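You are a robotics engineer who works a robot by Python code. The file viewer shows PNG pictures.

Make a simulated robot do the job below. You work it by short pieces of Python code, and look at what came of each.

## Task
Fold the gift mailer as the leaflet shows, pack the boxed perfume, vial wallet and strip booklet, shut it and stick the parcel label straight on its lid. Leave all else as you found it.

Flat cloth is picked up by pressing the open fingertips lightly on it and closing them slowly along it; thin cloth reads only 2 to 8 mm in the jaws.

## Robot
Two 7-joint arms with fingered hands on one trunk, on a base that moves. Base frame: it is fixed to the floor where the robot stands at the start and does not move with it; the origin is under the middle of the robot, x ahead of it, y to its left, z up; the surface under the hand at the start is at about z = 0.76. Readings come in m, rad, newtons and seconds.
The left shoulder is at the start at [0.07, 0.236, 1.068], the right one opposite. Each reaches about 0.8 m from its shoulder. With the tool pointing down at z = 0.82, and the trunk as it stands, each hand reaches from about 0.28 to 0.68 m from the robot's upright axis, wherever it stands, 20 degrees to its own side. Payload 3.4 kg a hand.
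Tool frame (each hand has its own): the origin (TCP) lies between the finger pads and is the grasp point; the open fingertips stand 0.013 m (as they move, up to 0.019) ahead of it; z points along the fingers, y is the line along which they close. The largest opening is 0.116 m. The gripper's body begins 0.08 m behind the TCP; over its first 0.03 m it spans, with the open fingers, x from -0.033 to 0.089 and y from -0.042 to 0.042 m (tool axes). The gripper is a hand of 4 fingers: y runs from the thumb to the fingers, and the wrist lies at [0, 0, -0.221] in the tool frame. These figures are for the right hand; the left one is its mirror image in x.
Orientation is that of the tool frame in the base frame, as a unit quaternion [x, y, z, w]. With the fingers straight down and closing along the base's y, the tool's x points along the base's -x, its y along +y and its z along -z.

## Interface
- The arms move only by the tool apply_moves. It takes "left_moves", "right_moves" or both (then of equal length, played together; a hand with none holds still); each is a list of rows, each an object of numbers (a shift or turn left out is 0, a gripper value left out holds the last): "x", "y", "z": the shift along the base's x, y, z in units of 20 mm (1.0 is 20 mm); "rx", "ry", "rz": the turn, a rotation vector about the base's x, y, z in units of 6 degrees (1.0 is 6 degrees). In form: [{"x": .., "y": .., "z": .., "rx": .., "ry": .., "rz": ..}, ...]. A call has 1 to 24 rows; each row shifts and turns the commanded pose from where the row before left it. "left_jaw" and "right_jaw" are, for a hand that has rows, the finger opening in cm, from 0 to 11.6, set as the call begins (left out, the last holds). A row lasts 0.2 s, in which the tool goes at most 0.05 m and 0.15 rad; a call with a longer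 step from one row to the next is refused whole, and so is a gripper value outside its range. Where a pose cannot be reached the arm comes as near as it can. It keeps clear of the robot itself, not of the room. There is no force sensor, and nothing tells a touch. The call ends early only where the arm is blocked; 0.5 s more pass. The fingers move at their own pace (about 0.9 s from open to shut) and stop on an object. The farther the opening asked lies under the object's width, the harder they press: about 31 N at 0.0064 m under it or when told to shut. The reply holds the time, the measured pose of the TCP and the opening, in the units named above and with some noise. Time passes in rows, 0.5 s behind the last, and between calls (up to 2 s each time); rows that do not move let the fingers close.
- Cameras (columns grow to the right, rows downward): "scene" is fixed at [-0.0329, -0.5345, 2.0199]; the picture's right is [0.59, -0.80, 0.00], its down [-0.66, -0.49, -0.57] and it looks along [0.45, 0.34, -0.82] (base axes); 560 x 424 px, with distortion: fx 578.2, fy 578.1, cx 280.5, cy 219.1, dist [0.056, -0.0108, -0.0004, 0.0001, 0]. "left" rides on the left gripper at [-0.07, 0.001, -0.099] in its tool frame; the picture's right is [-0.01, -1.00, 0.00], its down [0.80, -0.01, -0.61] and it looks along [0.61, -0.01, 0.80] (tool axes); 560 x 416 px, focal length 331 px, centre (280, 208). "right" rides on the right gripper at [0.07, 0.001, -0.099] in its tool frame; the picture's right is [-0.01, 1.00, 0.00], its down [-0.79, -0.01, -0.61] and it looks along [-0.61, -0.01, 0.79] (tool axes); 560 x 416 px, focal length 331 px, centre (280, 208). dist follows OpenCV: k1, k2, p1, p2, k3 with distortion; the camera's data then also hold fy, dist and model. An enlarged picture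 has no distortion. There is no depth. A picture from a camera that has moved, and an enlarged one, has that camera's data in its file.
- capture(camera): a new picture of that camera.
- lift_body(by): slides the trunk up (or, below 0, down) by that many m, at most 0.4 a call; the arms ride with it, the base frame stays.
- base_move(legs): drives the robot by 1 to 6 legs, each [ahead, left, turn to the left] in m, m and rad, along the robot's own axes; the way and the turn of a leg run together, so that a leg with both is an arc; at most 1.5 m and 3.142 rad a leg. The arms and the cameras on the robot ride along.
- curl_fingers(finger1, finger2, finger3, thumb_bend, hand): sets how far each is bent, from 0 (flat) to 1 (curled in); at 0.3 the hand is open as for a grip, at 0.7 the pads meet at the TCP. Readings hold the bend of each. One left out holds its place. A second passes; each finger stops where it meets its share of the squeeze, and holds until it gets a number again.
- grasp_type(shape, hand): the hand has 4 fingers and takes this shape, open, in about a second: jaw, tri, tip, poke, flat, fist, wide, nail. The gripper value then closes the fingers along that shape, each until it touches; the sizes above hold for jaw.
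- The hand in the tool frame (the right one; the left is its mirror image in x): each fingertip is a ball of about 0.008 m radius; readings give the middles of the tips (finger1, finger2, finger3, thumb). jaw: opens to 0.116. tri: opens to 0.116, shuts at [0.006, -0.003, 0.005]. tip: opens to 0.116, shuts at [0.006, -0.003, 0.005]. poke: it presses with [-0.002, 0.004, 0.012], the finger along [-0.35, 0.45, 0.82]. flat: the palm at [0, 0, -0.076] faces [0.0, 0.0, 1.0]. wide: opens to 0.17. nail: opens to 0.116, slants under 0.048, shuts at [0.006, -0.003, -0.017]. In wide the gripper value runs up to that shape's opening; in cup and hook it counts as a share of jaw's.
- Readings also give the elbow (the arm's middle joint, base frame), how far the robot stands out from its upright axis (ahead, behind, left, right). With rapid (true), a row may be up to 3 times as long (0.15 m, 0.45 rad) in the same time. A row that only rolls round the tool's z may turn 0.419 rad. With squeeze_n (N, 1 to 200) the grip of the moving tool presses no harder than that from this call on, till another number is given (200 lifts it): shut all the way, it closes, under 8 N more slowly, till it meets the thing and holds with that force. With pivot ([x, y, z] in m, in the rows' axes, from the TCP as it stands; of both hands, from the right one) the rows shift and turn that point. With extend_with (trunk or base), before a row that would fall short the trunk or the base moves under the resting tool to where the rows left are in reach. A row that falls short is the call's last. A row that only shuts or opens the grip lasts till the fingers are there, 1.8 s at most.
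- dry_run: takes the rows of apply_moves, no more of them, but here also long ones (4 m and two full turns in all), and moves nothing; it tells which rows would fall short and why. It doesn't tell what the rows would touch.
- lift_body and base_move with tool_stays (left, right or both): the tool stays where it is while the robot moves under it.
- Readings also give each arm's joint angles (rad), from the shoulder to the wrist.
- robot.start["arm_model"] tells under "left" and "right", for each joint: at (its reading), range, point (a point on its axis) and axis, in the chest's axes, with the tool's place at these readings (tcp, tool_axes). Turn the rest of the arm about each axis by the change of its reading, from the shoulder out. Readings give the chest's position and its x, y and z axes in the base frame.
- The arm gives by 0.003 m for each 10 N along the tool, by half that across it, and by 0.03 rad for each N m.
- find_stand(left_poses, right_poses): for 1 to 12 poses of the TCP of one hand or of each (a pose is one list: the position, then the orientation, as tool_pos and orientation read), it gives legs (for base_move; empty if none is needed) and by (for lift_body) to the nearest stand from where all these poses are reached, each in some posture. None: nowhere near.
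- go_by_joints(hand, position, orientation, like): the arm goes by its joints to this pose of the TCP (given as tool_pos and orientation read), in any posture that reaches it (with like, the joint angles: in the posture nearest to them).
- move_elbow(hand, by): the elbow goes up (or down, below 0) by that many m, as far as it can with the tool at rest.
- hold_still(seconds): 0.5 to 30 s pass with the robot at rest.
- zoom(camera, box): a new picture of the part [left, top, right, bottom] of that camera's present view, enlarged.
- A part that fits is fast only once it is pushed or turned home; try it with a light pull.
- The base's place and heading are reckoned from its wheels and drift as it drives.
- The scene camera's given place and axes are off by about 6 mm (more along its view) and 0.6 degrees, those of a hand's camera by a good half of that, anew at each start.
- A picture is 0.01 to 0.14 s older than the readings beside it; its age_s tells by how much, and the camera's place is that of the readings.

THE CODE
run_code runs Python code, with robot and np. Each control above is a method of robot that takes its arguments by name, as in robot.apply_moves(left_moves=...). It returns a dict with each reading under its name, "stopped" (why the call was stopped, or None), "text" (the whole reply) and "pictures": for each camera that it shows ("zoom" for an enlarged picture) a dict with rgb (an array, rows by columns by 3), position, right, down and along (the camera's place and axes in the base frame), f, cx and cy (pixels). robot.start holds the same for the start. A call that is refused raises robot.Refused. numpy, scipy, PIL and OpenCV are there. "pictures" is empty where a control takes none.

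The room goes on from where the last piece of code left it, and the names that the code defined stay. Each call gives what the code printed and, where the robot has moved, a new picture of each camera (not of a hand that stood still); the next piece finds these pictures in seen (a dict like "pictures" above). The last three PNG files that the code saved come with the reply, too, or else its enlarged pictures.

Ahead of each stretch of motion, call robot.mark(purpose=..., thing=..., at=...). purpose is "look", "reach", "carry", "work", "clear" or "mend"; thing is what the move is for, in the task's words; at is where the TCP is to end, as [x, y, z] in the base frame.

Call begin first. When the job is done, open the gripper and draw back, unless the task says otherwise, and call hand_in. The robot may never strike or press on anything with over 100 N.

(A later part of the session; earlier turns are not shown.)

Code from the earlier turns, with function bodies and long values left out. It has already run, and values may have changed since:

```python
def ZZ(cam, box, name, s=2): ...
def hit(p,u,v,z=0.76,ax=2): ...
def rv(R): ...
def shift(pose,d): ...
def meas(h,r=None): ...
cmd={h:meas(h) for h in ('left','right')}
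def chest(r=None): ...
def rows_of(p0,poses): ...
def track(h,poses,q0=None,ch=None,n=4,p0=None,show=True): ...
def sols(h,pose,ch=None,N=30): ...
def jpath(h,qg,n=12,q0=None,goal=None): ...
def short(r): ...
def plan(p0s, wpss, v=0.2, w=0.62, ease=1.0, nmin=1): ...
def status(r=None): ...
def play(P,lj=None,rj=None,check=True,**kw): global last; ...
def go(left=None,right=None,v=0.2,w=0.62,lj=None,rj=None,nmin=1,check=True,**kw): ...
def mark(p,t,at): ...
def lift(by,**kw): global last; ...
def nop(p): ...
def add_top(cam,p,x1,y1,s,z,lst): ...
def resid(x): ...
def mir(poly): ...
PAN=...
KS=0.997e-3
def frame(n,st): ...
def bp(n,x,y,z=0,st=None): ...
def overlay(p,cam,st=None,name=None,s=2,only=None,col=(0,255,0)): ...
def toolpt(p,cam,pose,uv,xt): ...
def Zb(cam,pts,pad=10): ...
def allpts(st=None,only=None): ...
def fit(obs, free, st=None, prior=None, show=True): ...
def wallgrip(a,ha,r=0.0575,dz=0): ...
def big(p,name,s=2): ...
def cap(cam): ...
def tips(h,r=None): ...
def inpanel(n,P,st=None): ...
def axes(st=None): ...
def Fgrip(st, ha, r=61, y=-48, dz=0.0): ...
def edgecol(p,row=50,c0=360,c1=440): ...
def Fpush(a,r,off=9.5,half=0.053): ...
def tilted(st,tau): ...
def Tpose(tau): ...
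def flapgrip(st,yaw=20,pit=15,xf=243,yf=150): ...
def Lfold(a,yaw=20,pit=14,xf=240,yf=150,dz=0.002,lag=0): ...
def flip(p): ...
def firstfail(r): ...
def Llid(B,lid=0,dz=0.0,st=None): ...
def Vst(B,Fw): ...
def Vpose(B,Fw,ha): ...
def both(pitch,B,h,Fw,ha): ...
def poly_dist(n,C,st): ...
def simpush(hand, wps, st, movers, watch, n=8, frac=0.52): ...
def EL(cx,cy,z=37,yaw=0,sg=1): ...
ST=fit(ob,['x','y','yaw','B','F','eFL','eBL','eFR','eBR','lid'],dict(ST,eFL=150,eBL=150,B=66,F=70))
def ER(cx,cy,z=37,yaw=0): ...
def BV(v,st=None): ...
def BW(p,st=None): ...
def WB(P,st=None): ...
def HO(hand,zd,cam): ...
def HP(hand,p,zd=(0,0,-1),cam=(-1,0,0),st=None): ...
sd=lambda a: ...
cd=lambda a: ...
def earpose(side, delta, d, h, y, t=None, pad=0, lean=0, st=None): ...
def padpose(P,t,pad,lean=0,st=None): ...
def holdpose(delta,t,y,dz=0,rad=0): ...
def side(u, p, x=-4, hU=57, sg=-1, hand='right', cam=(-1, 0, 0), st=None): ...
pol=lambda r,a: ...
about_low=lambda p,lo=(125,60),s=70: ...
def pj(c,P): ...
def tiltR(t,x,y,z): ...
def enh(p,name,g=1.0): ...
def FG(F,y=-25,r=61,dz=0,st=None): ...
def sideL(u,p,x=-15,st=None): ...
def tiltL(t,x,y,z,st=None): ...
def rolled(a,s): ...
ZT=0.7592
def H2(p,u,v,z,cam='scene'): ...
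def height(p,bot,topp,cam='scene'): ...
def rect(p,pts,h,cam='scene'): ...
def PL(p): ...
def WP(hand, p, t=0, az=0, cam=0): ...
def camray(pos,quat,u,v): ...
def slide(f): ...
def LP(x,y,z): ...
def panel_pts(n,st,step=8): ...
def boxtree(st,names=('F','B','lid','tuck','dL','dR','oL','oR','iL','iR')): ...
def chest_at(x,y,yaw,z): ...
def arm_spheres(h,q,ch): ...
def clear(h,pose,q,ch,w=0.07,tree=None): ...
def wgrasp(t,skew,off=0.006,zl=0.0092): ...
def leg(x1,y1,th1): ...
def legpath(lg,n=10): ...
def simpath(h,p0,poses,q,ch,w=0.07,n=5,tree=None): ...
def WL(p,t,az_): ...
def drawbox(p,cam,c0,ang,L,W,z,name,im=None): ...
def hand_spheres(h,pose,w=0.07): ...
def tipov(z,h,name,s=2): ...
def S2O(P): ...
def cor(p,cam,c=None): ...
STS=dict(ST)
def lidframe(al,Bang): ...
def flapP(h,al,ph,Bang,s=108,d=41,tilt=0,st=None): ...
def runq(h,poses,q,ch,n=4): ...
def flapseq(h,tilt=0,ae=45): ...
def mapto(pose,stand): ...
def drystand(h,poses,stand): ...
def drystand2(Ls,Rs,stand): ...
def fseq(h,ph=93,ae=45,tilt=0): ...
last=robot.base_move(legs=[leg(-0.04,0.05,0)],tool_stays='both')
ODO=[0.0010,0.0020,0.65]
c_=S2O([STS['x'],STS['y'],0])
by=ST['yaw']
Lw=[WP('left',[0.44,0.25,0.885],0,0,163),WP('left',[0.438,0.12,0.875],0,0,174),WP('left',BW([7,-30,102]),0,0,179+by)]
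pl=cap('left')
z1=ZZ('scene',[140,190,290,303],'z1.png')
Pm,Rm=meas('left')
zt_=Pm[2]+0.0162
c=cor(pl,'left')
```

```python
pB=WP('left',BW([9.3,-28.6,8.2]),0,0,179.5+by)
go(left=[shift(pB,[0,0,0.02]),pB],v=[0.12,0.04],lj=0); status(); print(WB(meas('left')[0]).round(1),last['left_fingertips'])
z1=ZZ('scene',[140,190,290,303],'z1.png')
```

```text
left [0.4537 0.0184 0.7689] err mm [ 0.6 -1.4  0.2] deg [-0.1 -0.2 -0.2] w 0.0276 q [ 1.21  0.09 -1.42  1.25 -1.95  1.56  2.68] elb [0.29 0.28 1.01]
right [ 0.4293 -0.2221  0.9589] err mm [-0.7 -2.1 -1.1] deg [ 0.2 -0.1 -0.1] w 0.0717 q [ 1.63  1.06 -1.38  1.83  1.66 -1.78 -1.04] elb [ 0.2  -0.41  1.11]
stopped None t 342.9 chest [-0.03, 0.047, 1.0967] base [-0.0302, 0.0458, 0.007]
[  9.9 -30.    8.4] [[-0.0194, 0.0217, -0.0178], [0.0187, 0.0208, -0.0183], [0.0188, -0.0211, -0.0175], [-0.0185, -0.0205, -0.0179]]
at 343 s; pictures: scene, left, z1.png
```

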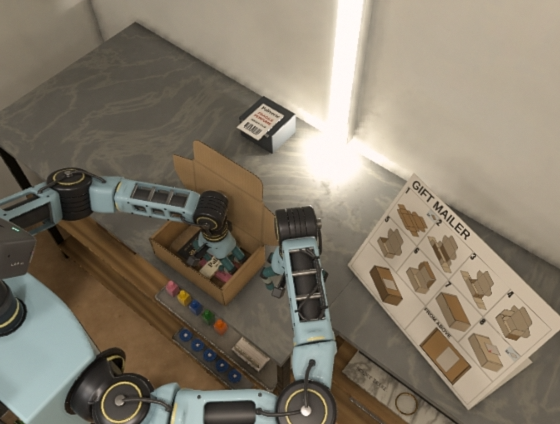

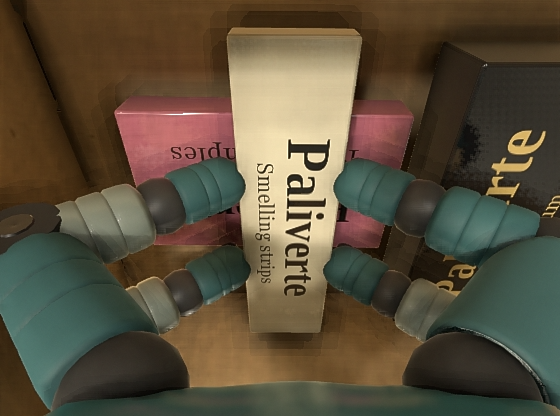

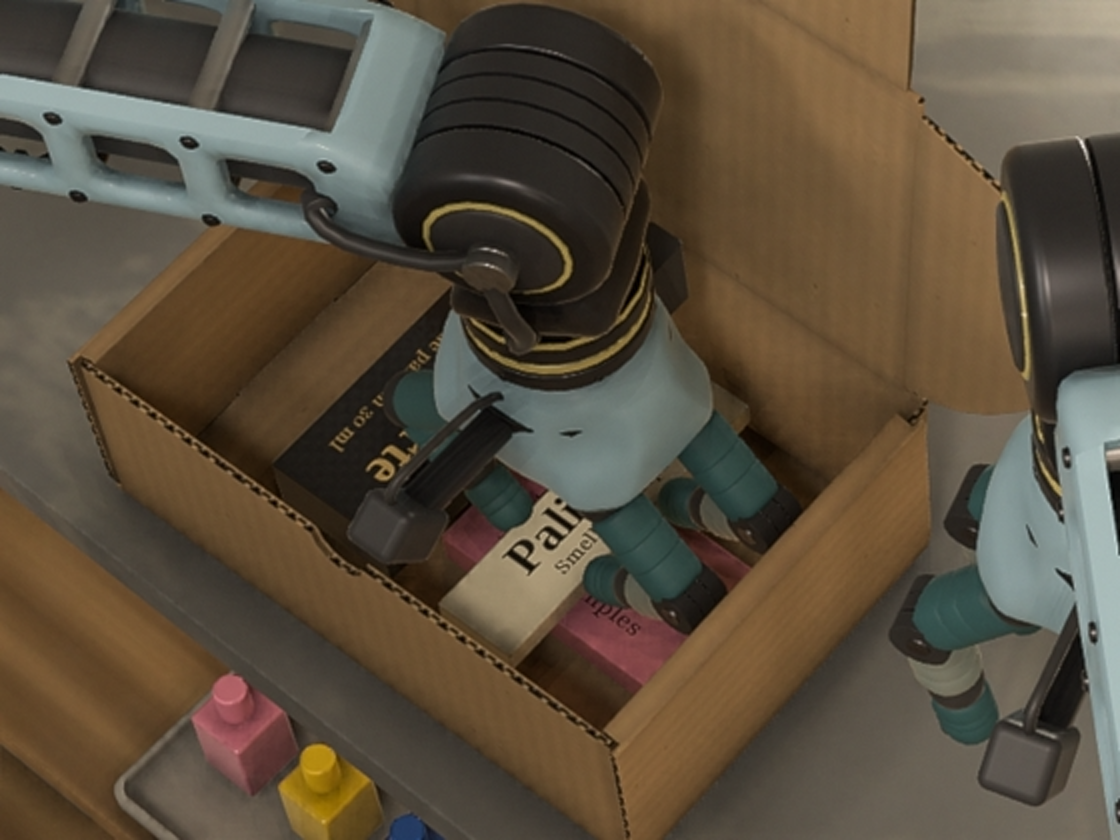

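```python
mark('clear','strip booklet',BW([0,-25,100]))
p1=shift(pB,[0,0,-0.0007])
P={'left':[p1]*4+[shift(pB,[-0.0005,0,z]) for z in (0.006,0.016,0.028)]}
play(P,lj=4.3,squeeze_n=30); status(); print(last['left_fingertips'])
```

```text
left [0.4529 0.0184 0.7964] err mm [ 0.3 -1.4 -0.3] deg [-0.1 -0.3 -0.2] w 0.0289 q [ 1.25  0.1  -1.39  1.29 -1.92  1.61  2.7 ] elb [0.3  0.28 1.02]
right [ 0.4293 -0.2221  0.9589] err mm [-0.7 -2.1 -1.1] deg [ 0.2 -0.1 -0.1] w 0.0717 q [ 1.63  1.06 -1.38  1.83  1.66 -1.78 -1.04] elb [ 0.2  -0.41  1.11]
stopped None t 345.7 chest [-0.0301, 0.0469, 1.0967] base [-0.0302, 0.0458, 0.007]
[[-0.0194, 0.0235, -0.0173], [0.0197, 0.0232, -0.0166], [0.0193, -0.0226, -0.0181], [-0.0196, -0.0218, -0.0178]]
at 346 s; pictures: scene, left
```

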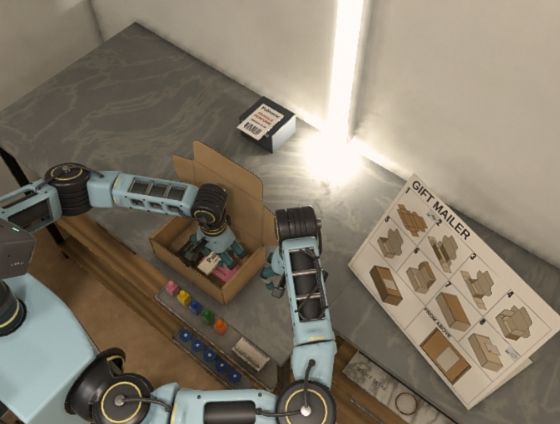

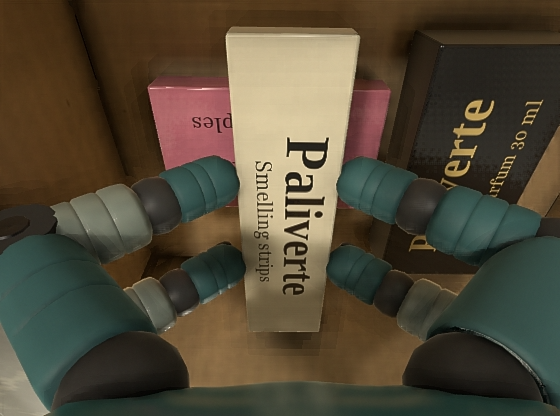

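```python
mark('mend','strip booklet',BW([9,-29,11]))
pB2=WP('left',BW([8.6,-28.6,11.0]),0,0,179.5+by)
go(left=[pB2],v=0.06); print(last['left_width'],last['clock'])
play({'left':[pB2]*4},lj=4.7,squeeze_n=200); status(); print(last['left_fingertips'],last['left_bend'])
```

```text
0.0289 346.9
left [0.4516 0.017  0.7718] err mm [-0.8 -2.8  0.3] deg [-0.  -0.2  0. ] w 0.0467 q [ 1.22  0.09 -1.42  1.25 -1.95  1.56  2.69] elb [0.29 0.28 1.01]
right [ 0.4291 -0.2221  0.959 ] err mm [-0.9 -2.1 -1. ] deg [ 0.2 -0.1 -0.1] w 0.0717 q [ 1.63  1.05 -1.38  1.83  1.66 -1.78 -1.04] elb [ 0.2  -0.41  1.11]
stopped None t 348.7 chest [-0.0296, 0.0453, 1.0989] base [-0.0302, 0.0458, 0.007]
[[-0.0196, 0.0278, -0.0141], [0.0195, 0.0277, -0.0147], [0.0189, -0.0278, -0.013], [-0.0196, -0.0283, -0.0146]] [0.58, 0.58, 0.58, 0.48]
at 349 s; pictures: scene, left
```

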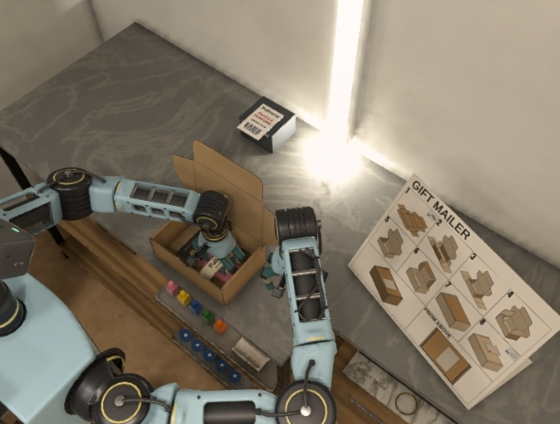

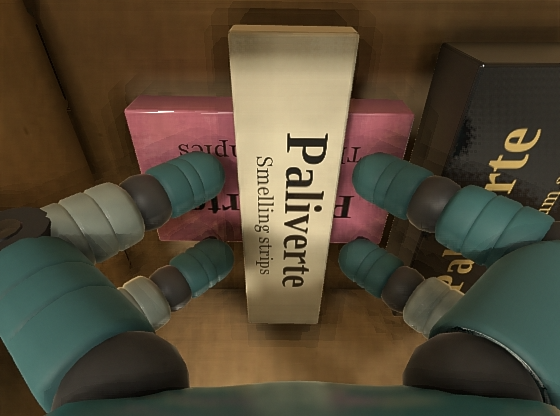

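```python
mark('clear','strip booklet',BW([0,-20,105]))
go(left=[shift(pB2,[-0.002,0.002,0.03])],v=0.1); print(last['left_width'],last['left_fingertips'])
```

```text
0.0464 [[-0.0196, 0.0278, -0.0141], [0.0195, 0.0277, -0.0147], [0.0189, -0.0278, -0.013], [-0.0196, -0.0283, -0.0146]]
at 350 s; pictures: scene, left
```

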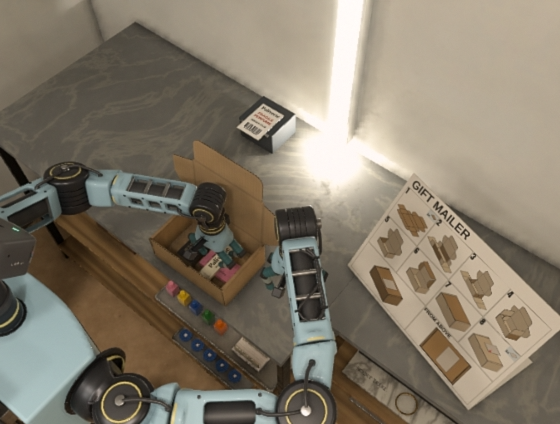

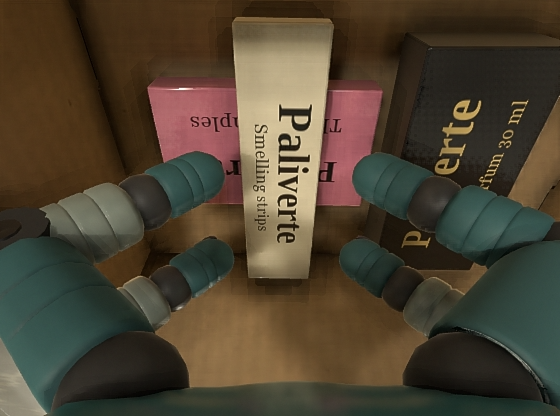

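```python
HELD={}
ST.update(y=ST['y']+0.001); BOX=boxtree(ST)
A0=96.0; B0=85.5
Lw=[WP('left',BW([0,-22,105]),0,0,178),WP('left',[0.43,0.13,0.93],0,0,150),WP('left',[0.46,0.215,1.0],0,0,108),flapP('left',A0,0,B0,162,44)]
Rw=[WP('right',[0.435,-0.21,0.965],0,0,205),WP('right',[0.45,-0.17,0.98],0,0,230),WP('right',[0.48,-0.125,1.0],0,0,255),flapP('right',A0,0,B0,162,44)]
simpath('left',cmd['left'],Lw,np.array(last['left_joint angles']),chest(),0.085)
simpath('right',cmd['right'],Rw,np.array(last['right_joint angles']),chest(),0.07)
P=plan(cmd,{'left':Lw,'right':Rw},v=[0.15,0.2,0.2,0.15],w=0.7); print(len(P['left']))
print(robot.dry_run(right_moves=rows_of(cmd['right'],P['right']),left_moves=rows_of(cmd['left'],P['left']))['text'][:200])
```

```text
[0.444 0.027 0.865] err 0.000 [ 1.34  0.15 -1.32  1.39 -1.84  1.74  2.72] {'leaf': 0.269, 'box': 0.017, 'wall': 0.473, 'table': 0.042} [0.31 0.3  1.04]
[0.43 0.13 0.93] err 0.000 [ 1.4   0.49 -1.21  1.7  -1.69  1.86  2.21] {'leaf': 0.313, 'box': 0.044, 'wall': 0.481, 'table': 0.106} [0.29 0.39 1.07]
[0.46  0.215 1.   ] err 0.000 [ 1.53  0.63 -1.13  1.59 -1.6   1.98  1.25] {'leaf': 0.431, 'box': 0.029, 'wall': 0.448, 'table': 0.172} [0.27 0.42 1.1 ]
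[0.543 0.198 1.   ] err 0.000 [ 1.65  0.27 -1.23  0.85 -1.69  1.98  0.58] {'leaf': 0.462, 'box': 0.023, 'wall': 0.356, 'table': 0.223} [0.31 0.33 1.13]
[ 0.435 -0.21   0.965] err 0.000 [ 1.64  1.   -1.38  1.79  1.66 -1.8  -1.19] {'leaf': 0.227, 'box': 0.101, 'wall': 0.487, 'table': 0.189} [ 0.21 -0.4   1.11]
[ 0.45 -0.17  0.98] err 0.000 [ 1.66  0.85 -1.37  1.7   1.67 -1.83 -1.57] {'leaf': 0.228, 'box': 0.066, 'wall': 0.465, 'table': 0.196} [ 0.24 -0.38  1.12]
[ 0.48  -0.125  1.   ] err 0.000 [ 1.7   0.64 -1.37  1.5   1.65 -1.86 -2.  ] {'leaf': 0.233, 'box': 0.031, 'wall': 0.431, 'table': 0.212} [ 0.27 -0.33  1.13]
[ 0.542 -0.1    1.   ] err 0.000 [ 1.73  0.29 -1.42  0.87  1.62 -1.91 -2.52] {'leaf': 0.209, 'box': 0.025, 'wall': 0.358, 'table': 0.224} [ 0.31 -0.24  1.15]
15
every row is in reach
left fingertips at the last pose, as now bent (base frame): [[0.516, 0.216, 1.018], [0.515, 0.178, 1.018], [0.571, 0.178, 1.012], [0.571, 0.216, 1.012]]
right fingertips at the l
at 350 s; pictures: scene
```

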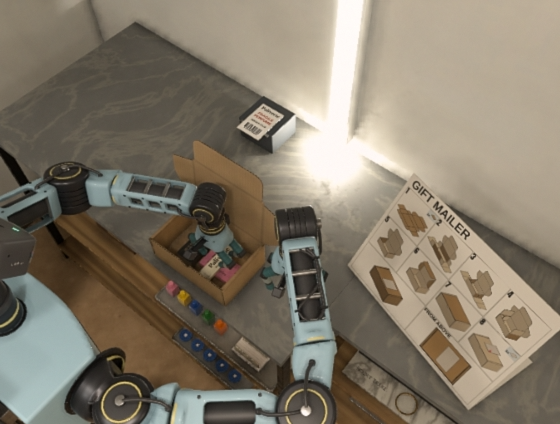

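```python
mark('reach','dust flaps of the gift mailer',flapP('left',A0,0,B0,100,44)[0])
if play(P,lj=4.7,rj=4.5):
    last=robot.grasp_type(shape='jaw',hand='left')
status()
pl=cap('left'); overlay(pl,'left',ST,'pl.png',only=['base','F','B','lid','tuck','dL','dR'])
pr=cap('right'); overlay(pr,'right',ST,'pr.png',only=['base','F','B','lid','tuck','dL','dR'])
z1=ZZ('scene',[140,190,290,303],'z1.png')
```

```text
left [0.5428 0.1971 1.0016] err mm [ 0.2 -1.3  1.1] deg [-0.1  0.1 -0.3] w 0.1141 q [ 1.75  0.3  -1.46  0.88 -1.48  1.89  0.6 ] elb [0.3  0.34 1.15]
right [ 0.5394 -0.1004  0.9988] err mm [-2.1 -0.  -1.7] deg [ 0.2  0.1 -0.1] w 0.044 q [ 1.72  0.32 -1.4   0.93  1.61 -1.91 -2.5 ] elb [ 0.3  -0.25  1.14]
stopped None t 355.3 chest [-0.0296, 0.0469, 1.0983] base [-0.0302, 0.0458, 0.007]
at 355 s; pictures: scene, right, left, pl.png, pr.png, z1.png
```

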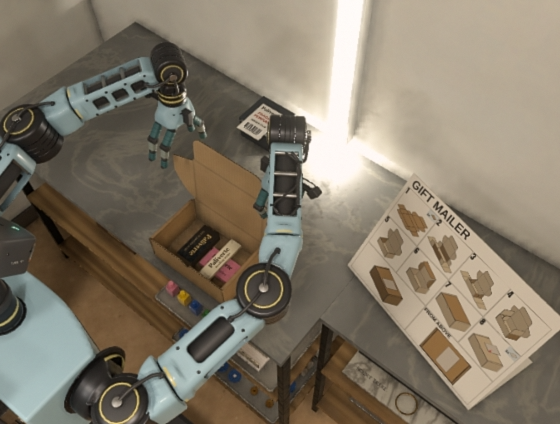

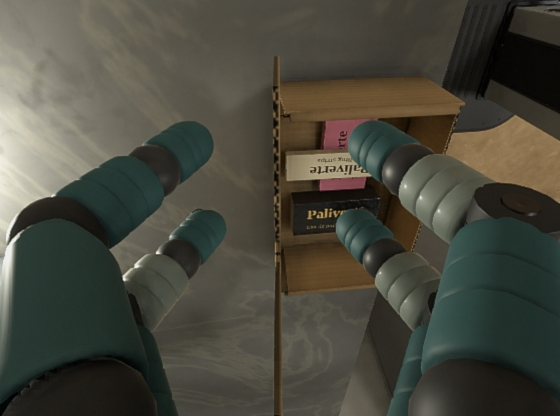

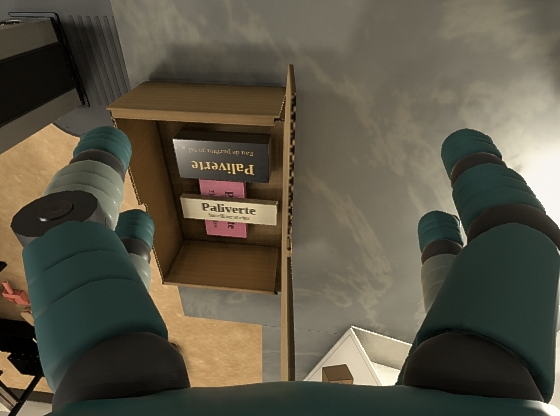

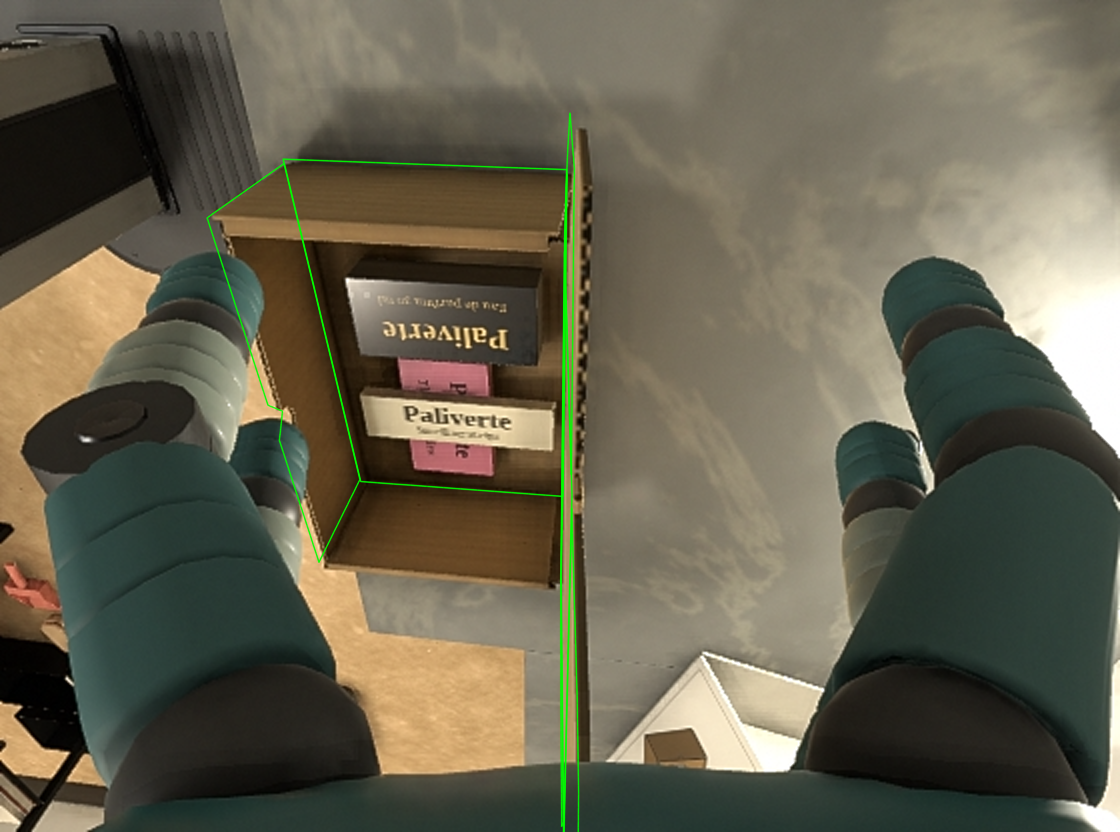

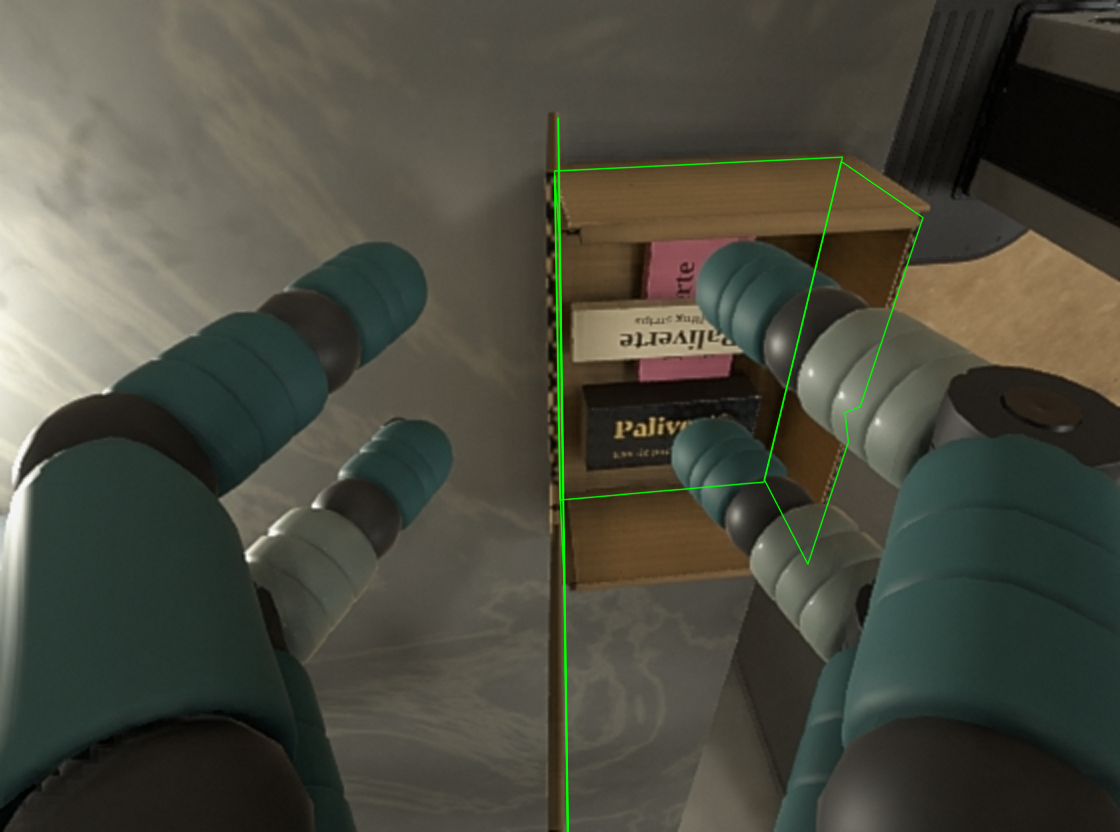

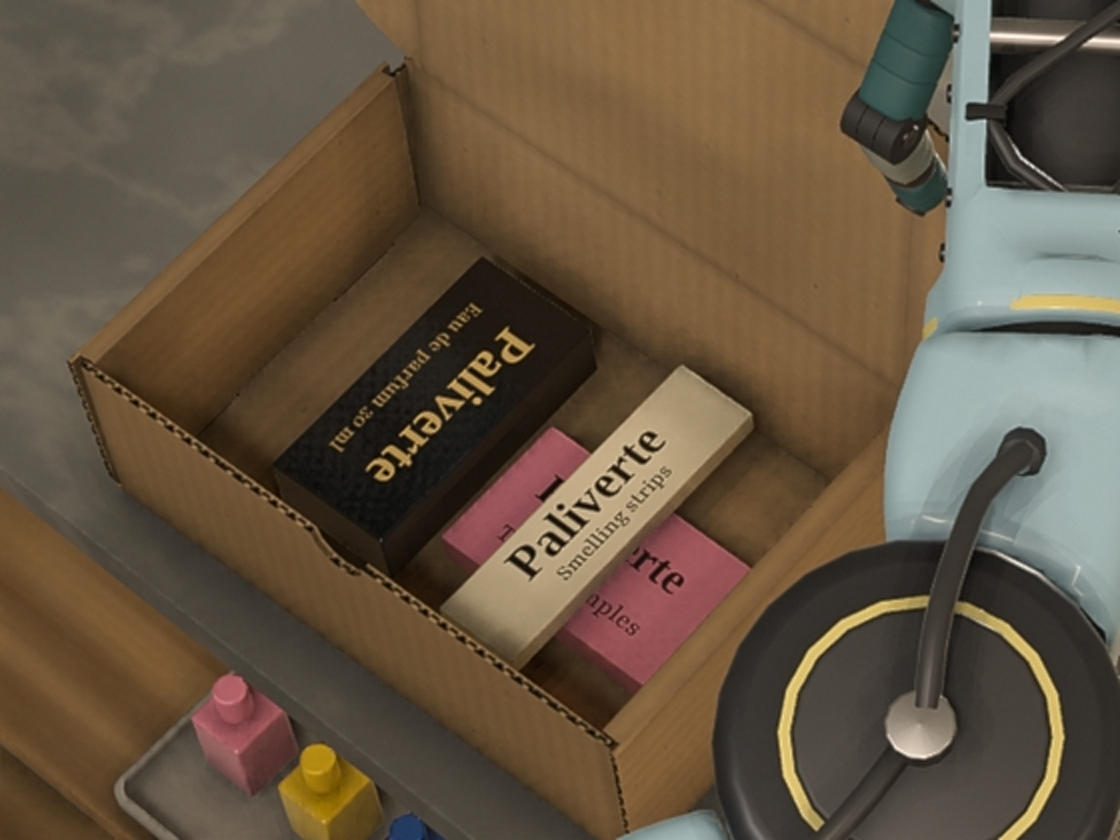

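```python
zl=ZZ('left',[80,50,420,303],'zl.png'); zr=ZZ('right',[170,45,510,298],'zr.png')
```

```text
at 355 s; pictures: zl.png, zr.png
```

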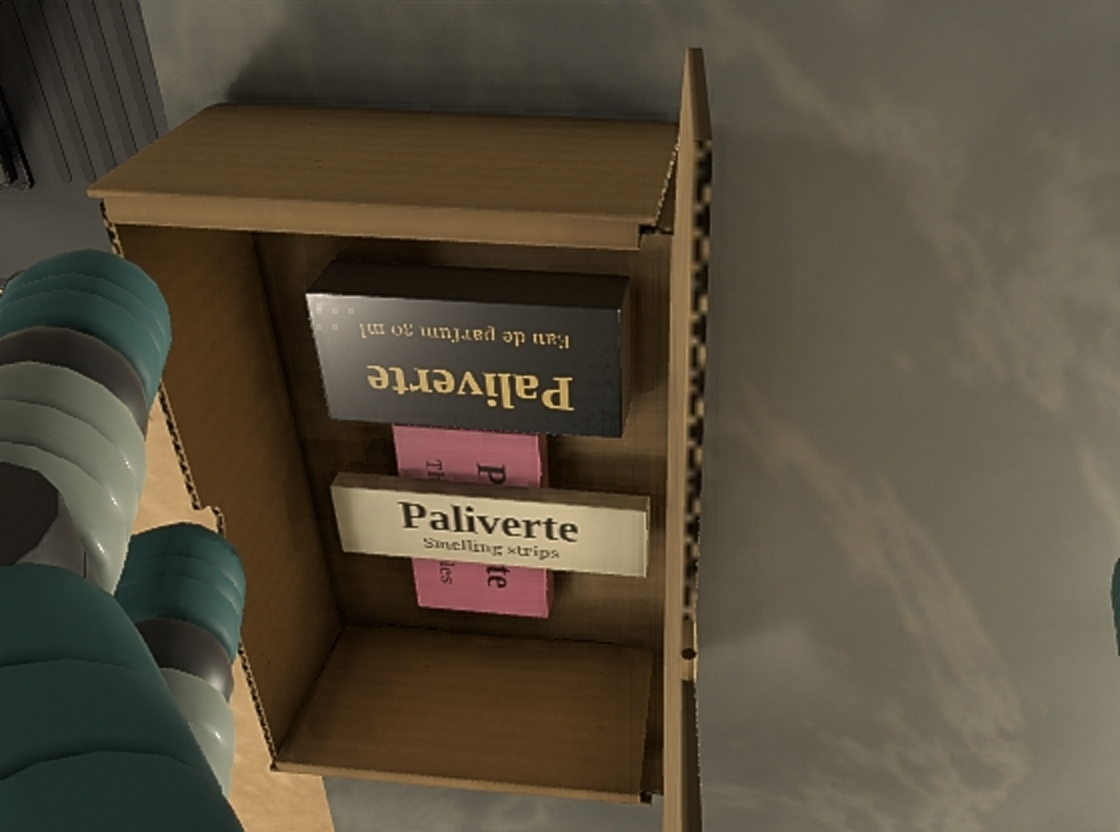

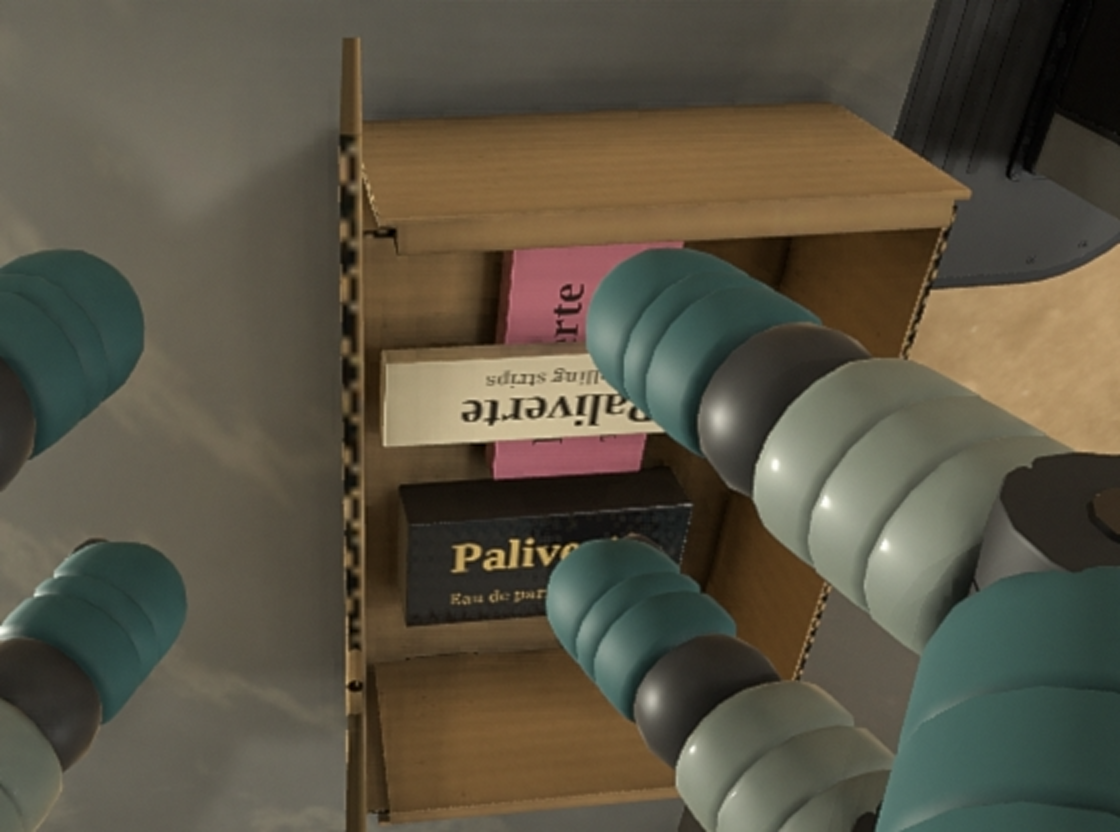

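```python
print(PAN['oL'][3],PAN['sL'][3],PAN['iL'][3],KS)
xo=PAN['oL'][3][0][0]; ytop=max(p[1] for p in PAN['oL'][3]); xo=max(p[0] for p in PAN['oL'][3])
oL=[(zl,'left',2,[(694,48,'dL',218.5,174.9),(702,140,'dL',269,174.9),(688,618,'dL',293.5,105.4),(688,680,'lid',301,100.8),(220,105,'oL',-xo,115.5),(88,190,'oL',-xo,ytop),(657,221,'oL',xo,ytop),(677,125,'oL',xo,115.5),(120,248,'F',-153.4,113.3,-153.4,12),(198,505,'F',-153.4,113.3,-153.4,12),(272,765,'F',-153.4,-113.3,-153.4,-12),(647,800,'oR',xo,-ytop,-xo,-ytop),(278,771,'oR',xo,-ytop,-xo,-ytop)])]
oR=[(zr,'right',2,[(351,39,'dR',218.5,-174.9),(349,136,'dR',269,-174.9),(355,650,'dR',293.5,-105.4),(355,714,'lid',301,-100.8),(830,105,'oR',-xo,-115.5),(970,191,'oR',-xo,-ytop),(380,222,'oR',xo,-ytop),(942,240,'F',-153.4,-113.3,-153.4,-12),(905,355,'F',-153.4,-113.3,-153.4,-12),(800,675,'F',-153.4,113.3,-153.4,12),(388,821,'oL',xo,ytop,-xo,ytop),(675,800,'oL',xo,ytop,-xo,ytop)])]
SL=fit(oL,['x','y','z','yaw','F','lid','dL'],prior={'z':0.002,'dL':1.5}); SR=fit(oR,['x','y','z','yaw','F','lid','dR'],prior={'z':0.002,'dR':1.5})
for h,S in (('left',SL),('right',SR)):
    sg=1 if h=='left' else -1; nm='dL' if h=='left' else 'dR'
    print(h,bp(nm,154.1+95,sg*(105.4+44),0,S).round(4),flapP(h,A0,0,B0,95,44)[0].round(4), bp('lid',250,sg*105.4,0,S).round(4))
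```

```text
[(75, 115.5), (76, 195.5), (-76, 195.5), (-75, 115.5)] [(71.7, 195.5), (71.7, 201.9), (-71.7, 201.9), (-71.7, 195.5)] [(71.7, 201.9), (69, 278.2), (-69, 278.2), (-71.7, 201.9)] 0.000997
{'x': (0.4455, 0.0011), 'y': (0.0456, 0.0008), 'z': (0.7571, 0.0013), 'yaw': (-0.8, 0.3), 'F': (91.3, 1.0), 'lid': (-1.1, 0.5), 'dL': (-0.2, 0.8)}
res mm [0.4 0.  1.1 0.2 1.4 0.1 0.2 1.7 0.4 0.5 1.  0.6 0.9]
{'x': (0.4447, 0.0012), 'y': (0.0478, 0.0008), 'z': (0.7604, 0.0011), 'yaw': (-0.3, 0.3), 'F': (90.8, 0.9), 'lid': (-2.0, 0.5), 'dR': (-0.0, 0.8)}
res mm [0.6 0.5 0.7 0.1 0.3 0.3 0.5 0.2 0.  0.1 0.9 1.7]
left [0.5378 0.1933 0.93  ] [0.5356 0.1985 0.9338] [0.5371 0.1494 0.9309]
right [ 0.5357 -0.1016  0.9332] [ 0.5345 -0.1003  0.9338] [ 0.536  -0.0577  0.9341]
at 355 s; pictures: none, as the robot has not moved
```

```python
SL.update(y=0.0463,z=0.7585,yaw=-0.6,x=0.4458); SR.update(yaw=-0.4)
SH={'left':SL,'right':SR}; AH={'left':95.7,'right':96.4}
g={h:flapP(h,AH[h],0,B0,100,44,st=SH[h]) for h in SH}
comp={'left':np.array([0,0.0012,-0.0005]),'right':np.array([0.002,0,0.0])}
go(left=[shift(g['left'],comp['left'])],right=[shift(g['right'],comp['right'])],v=0.07,lj=2.2,rj=2.2); status()
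for h in SH: print(h,((meas(h)[0]-g[h][0])*1000).round(1))
```

```text
left [0.539  0.1954 0.9365] err mm [ 0.5 -0.5  0.1] deg [-0.1  0.4  0.1] w 0.023 q [ 1.64  0.36 -1.49  1.02 -1.51  1.78  0.66] elb [0.3  0.36 1.12]
right [ 0.5358 -0.1021  0.936 ] err mm [-2.2  0.2 -2.7] deg [ 0.1  0.4 -0.1] w 0.0224 q [ 1.6   0.38 -1.4   1.03  1.57 -1.82 -2.46] elb [ 0.3  -0.26  1.11]
stopped None t 357.2 chest [-0.0296, 0.0469, 1.0983] base [-0.0302, 0.0458, 0.007]
left [ 0.5  0.7 -0.4]
right [-0.2  0.2 -2.7]
at 357 s; pictures: scene, right, left
```

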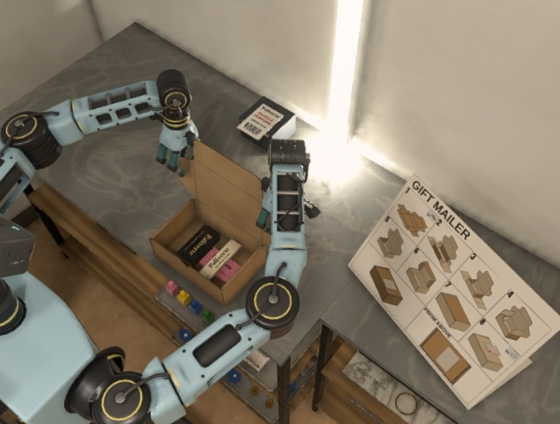

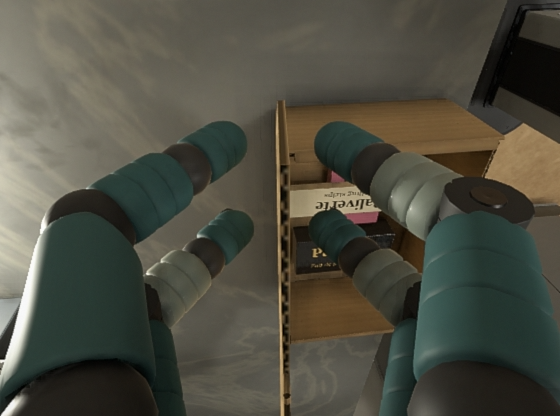

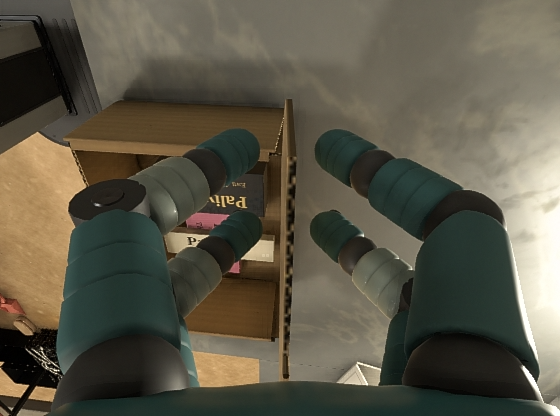

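```python
cmd0={'left':cmd['left'],'right':shift(cmd['right'],[0,0,0.002])}
play({h:[cmd0[h]]*4 for h in SH},lj=0,rj=0,squeeze_n=30); status(); print(last['left_fingertips'],last['right_fingertips'])
```

```text
left [0.5392 0.1953 0.9363] err mm [ 0.7 -0.6 -0.1] deg [-0.2  0.5  0.1] w 0.0014 q [ 1.64  0.36 -1.48  1.02 -1.51  1.78  0.66] elb [0.3  0.36 1.12]
right [ 0.5347 -0.103   0.9395] err mm [-3.3 -0.7 -1.2] deg [ 0.3  0.4 -0.1] w 0.0002 q [ 1.6   0.38 -1.4   1.04  1.58 -1.83 -2.46] elb [ 0.31 -0.27  1.11]
stopped None t 359.1 chest [-0.0294, 0.0468, 1.0983] base [-0.0302, 0.0458, 0.007]
[[-0.0191, 0.0067, 0.0044], [0.0193, 0.0065, 0.0041], [0.0195, -0.0055, 0.0039], [-0.0196, -0.0063, 0.0036]] [[0.019, 0.0077, 0.0037], [-0.0189, 0.0075, 0.0039], [-0.0191, -0.0047, 0.0034], [0.0186, -0.0037, 0.0037]]
at 359 s; pictures: scene, right, left
```

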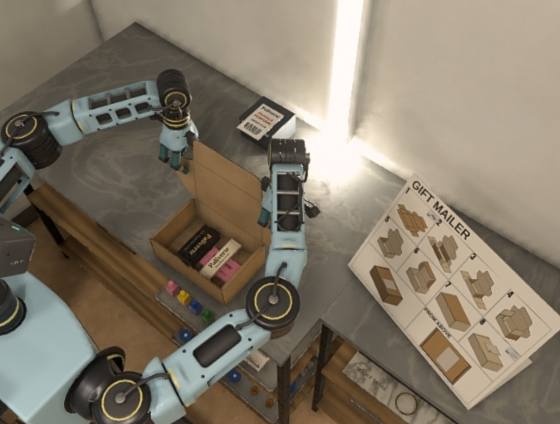

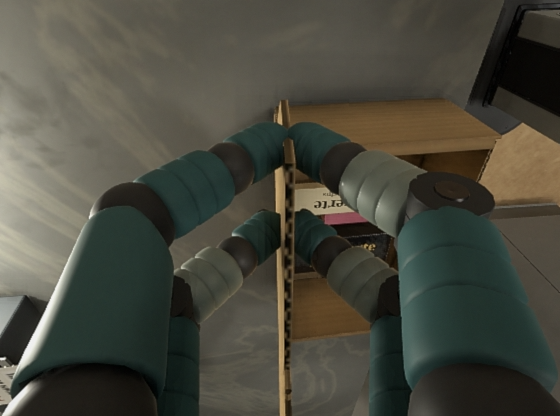

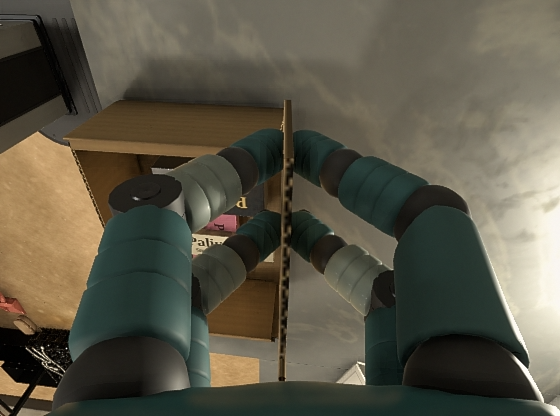

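```python
off={h:cmd0[h][0]-g[h][0] for h in SH}; print({h:(off[h]*1000).round(1) for h in SH})
def FP(h,al,ph,B,s=100): return shift(flapP(h,al,ph,B,s,44,st=SH[h]),off[h])
def foldseq(h): return [FP(h,AH[h]+(89-AH[h])*f,94*f,B0+(88.5-B0)*f) for f in np.linspace(0,1,9)[1:]]
mark('work','dust flaps of the gift mailer',FP('left',89,94,88.5)[0])
go(left=foldseq('left'),right=foldseq('right'),v=0.1,w=0.55,lj=0,rj=0); status(); print(last['left_fingertips'],last['right_fingertips'])
S=dict(ST); S.update(B=88.5,lid=180-88.5-89,dL=94,dR=94)
pl=cap('left'); S.update({k:SL[k] for k in ('x','y','z','yaw')}); overlay(pl,'left',S,'pl.png',only=['base','B','lid','dL','dR','sL','sR'])
pr=cap('right'); S.update({k:SR[k] for k in ('x','y','z','yaw')}); overlay(pr,'right',S,'pr.png',only=['base','B','lid','dL','dR','sL','sR'])
z1=ZZ('scene',[130,150,310,286],'z1.png')
```

```text
{'left': array([ 0. ,  1.2, -0.5]), 'right': array([2., 0., 2.])}
left [0.478  0.1488 0.9365] err mm [-0.3 -0.7  0.2] deg [-0.1 -0.   0. ] w 0.0015 q [ 1.67  0.5  -1.52  1.52 -1.5   1.66  2.65] elb [0.28 0.39 1.13]
right [ 0.4758 -0.0537  0.9399] err mm [-1.6  1.1 -0.8] deg [ 0.1 -0.  -0.5] w 0.0002 q [ 1.59  0.52 -1.42  1.54  1.57 -1.73 -0.45] elb [ 0.29 -0.3   1.11]
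stopped None t 362.8 chest [-0.0303, 0.0478, 1.1022] base [-0.0302, 0.0458, 0.007]
[[-0.0191, 0.0067, 0.0044], [0.0185, 0.0056, 0.0031], [0.0195, -0.0055, 0.0039], [-0.0196, -0.0063, 0.0036]] [[0.019, 0.0077, 0.0037], [-0.0189, 0.0075, 0.0039], [-0.0191, -0.0047, 0.0034], [0.0186, -0.0037, 0.0037]]
at 363 s; pictures: scene, right, left, pl.png, pr.png, z1.png
```

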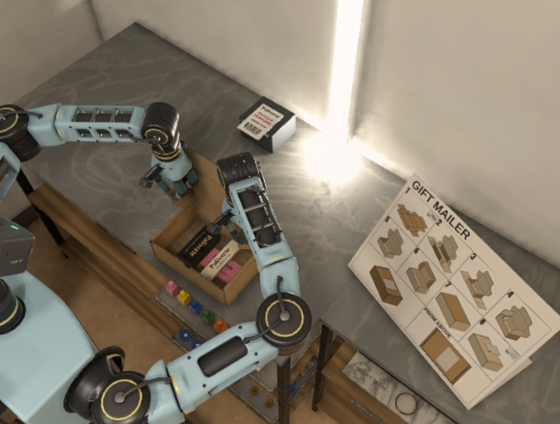

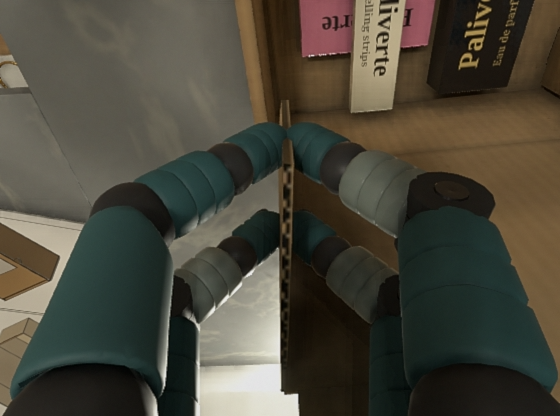

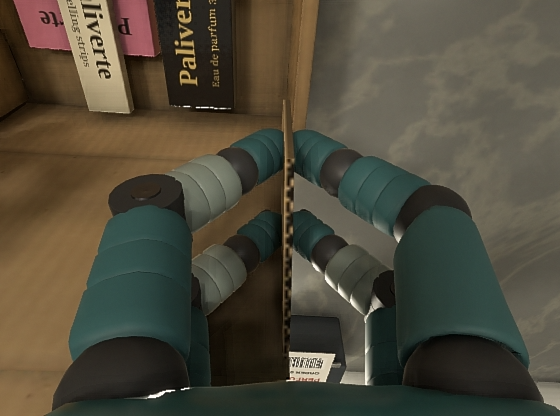

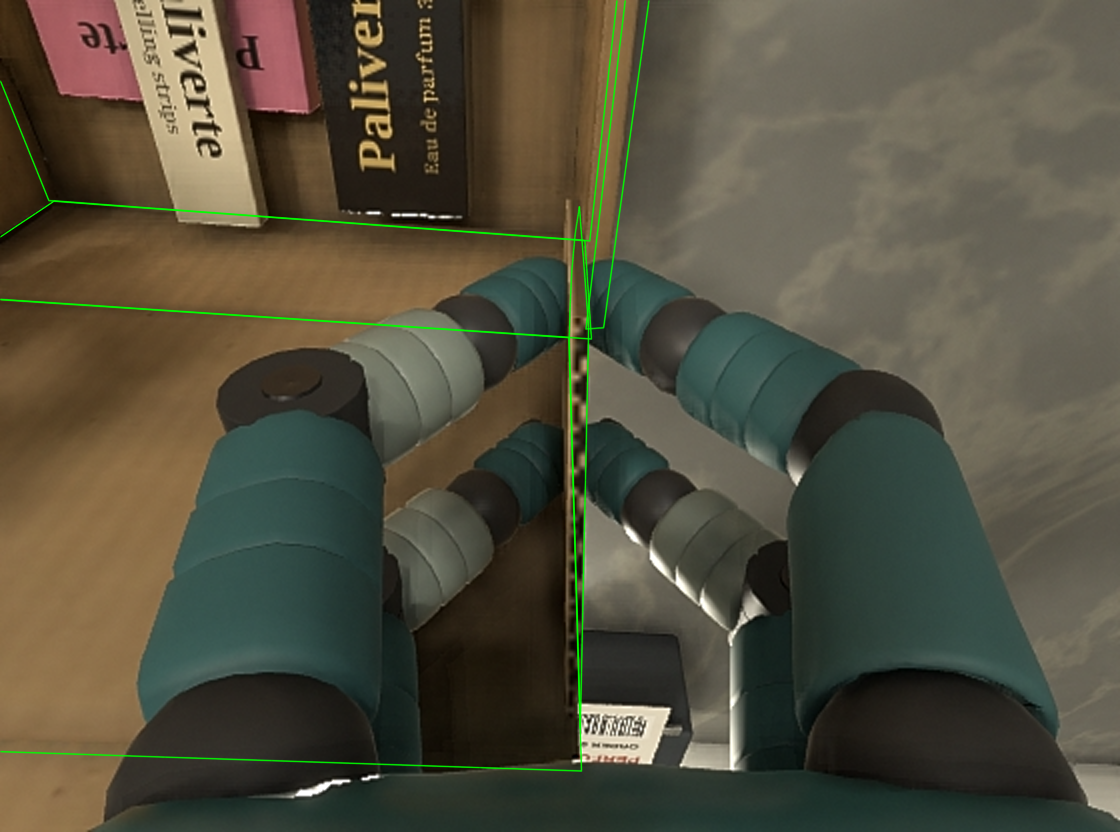

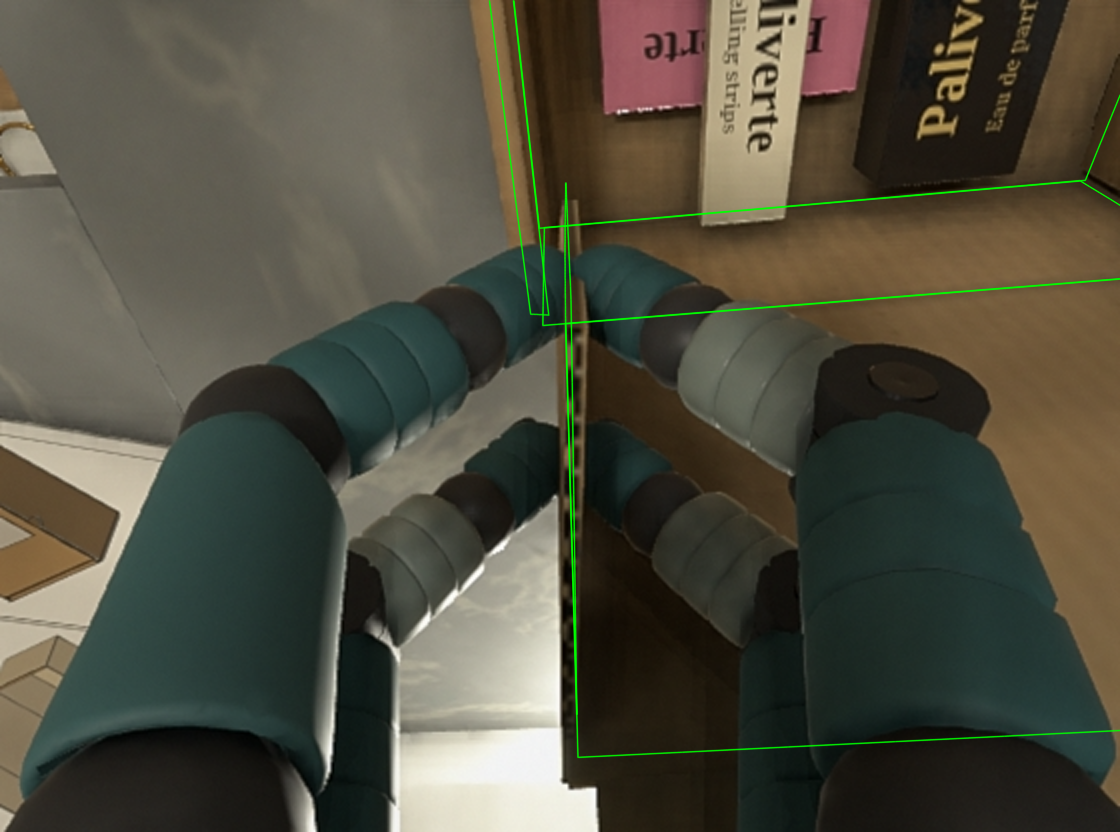

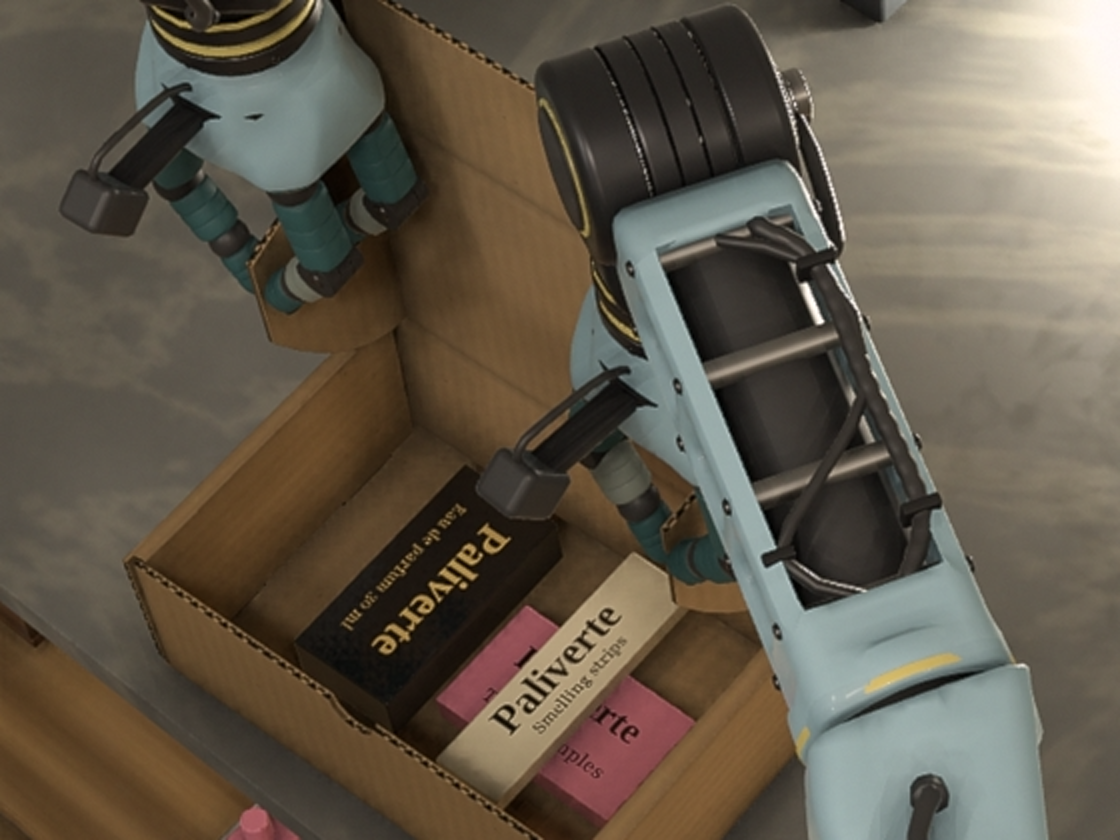

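```python
mark('work','lid of the gift mailer',FP('left',45,94,89.5)[0])
def lowseq(h,a0,a1,n=4): return [FP(h,a,94,89.3) for a in np.linspace(a0,a1,n+1)[1:]]
go(left=lowseq('left',89,64),right=lowseq('right',89,64),v=0.1,w=0.4,lj=0,rj=0); status(); print(last['left_fingertips'],last['right_fingertips'])
z1=ZZ('scene',[130,170,290,291],'z1.png')
```

```text
left [0.4363 0.1489 0.9081] err mm [-3.3 -1.   0.4] deg [ 0.1 -0.1  0.3] w 0.0012 q [ 1.48  0.72 -1.44  2.13 -2.05  1.58  3.02] elb [0.26 0.44 1.08]
right [ 0.4355 -0.0558  0.9107] err mm [-3.2 -1.3 -1.5] deg [ 0.5 -0.  -0.1] w 0.0002 q [ 1.58  0.74 -1.54  2.14  1.14 -1.52 -0.07] elb [ 0.26 -0.35  1.1 ]
stopped None t 364.9 chest [-0.0309, 0.0469, 1.0991] base [-0.0302, 0.0458, 0.007]
[[-0.0191, 0.0067, 0.0044], [0.0185, 0.0056, 0.0031], [0.0195, -0.0055, 0.0039], [-0.0196, -0.0063, 0.0036]] [[0.019, 0.0077, 0.0037], [-0.0189, 0.0075, 0.0039], [-0.0191, -0.0047, 0.0034], [0.0182, -0.004, 0.0036]]
at 365 s; pictures: scene, right, left, z1.png
```

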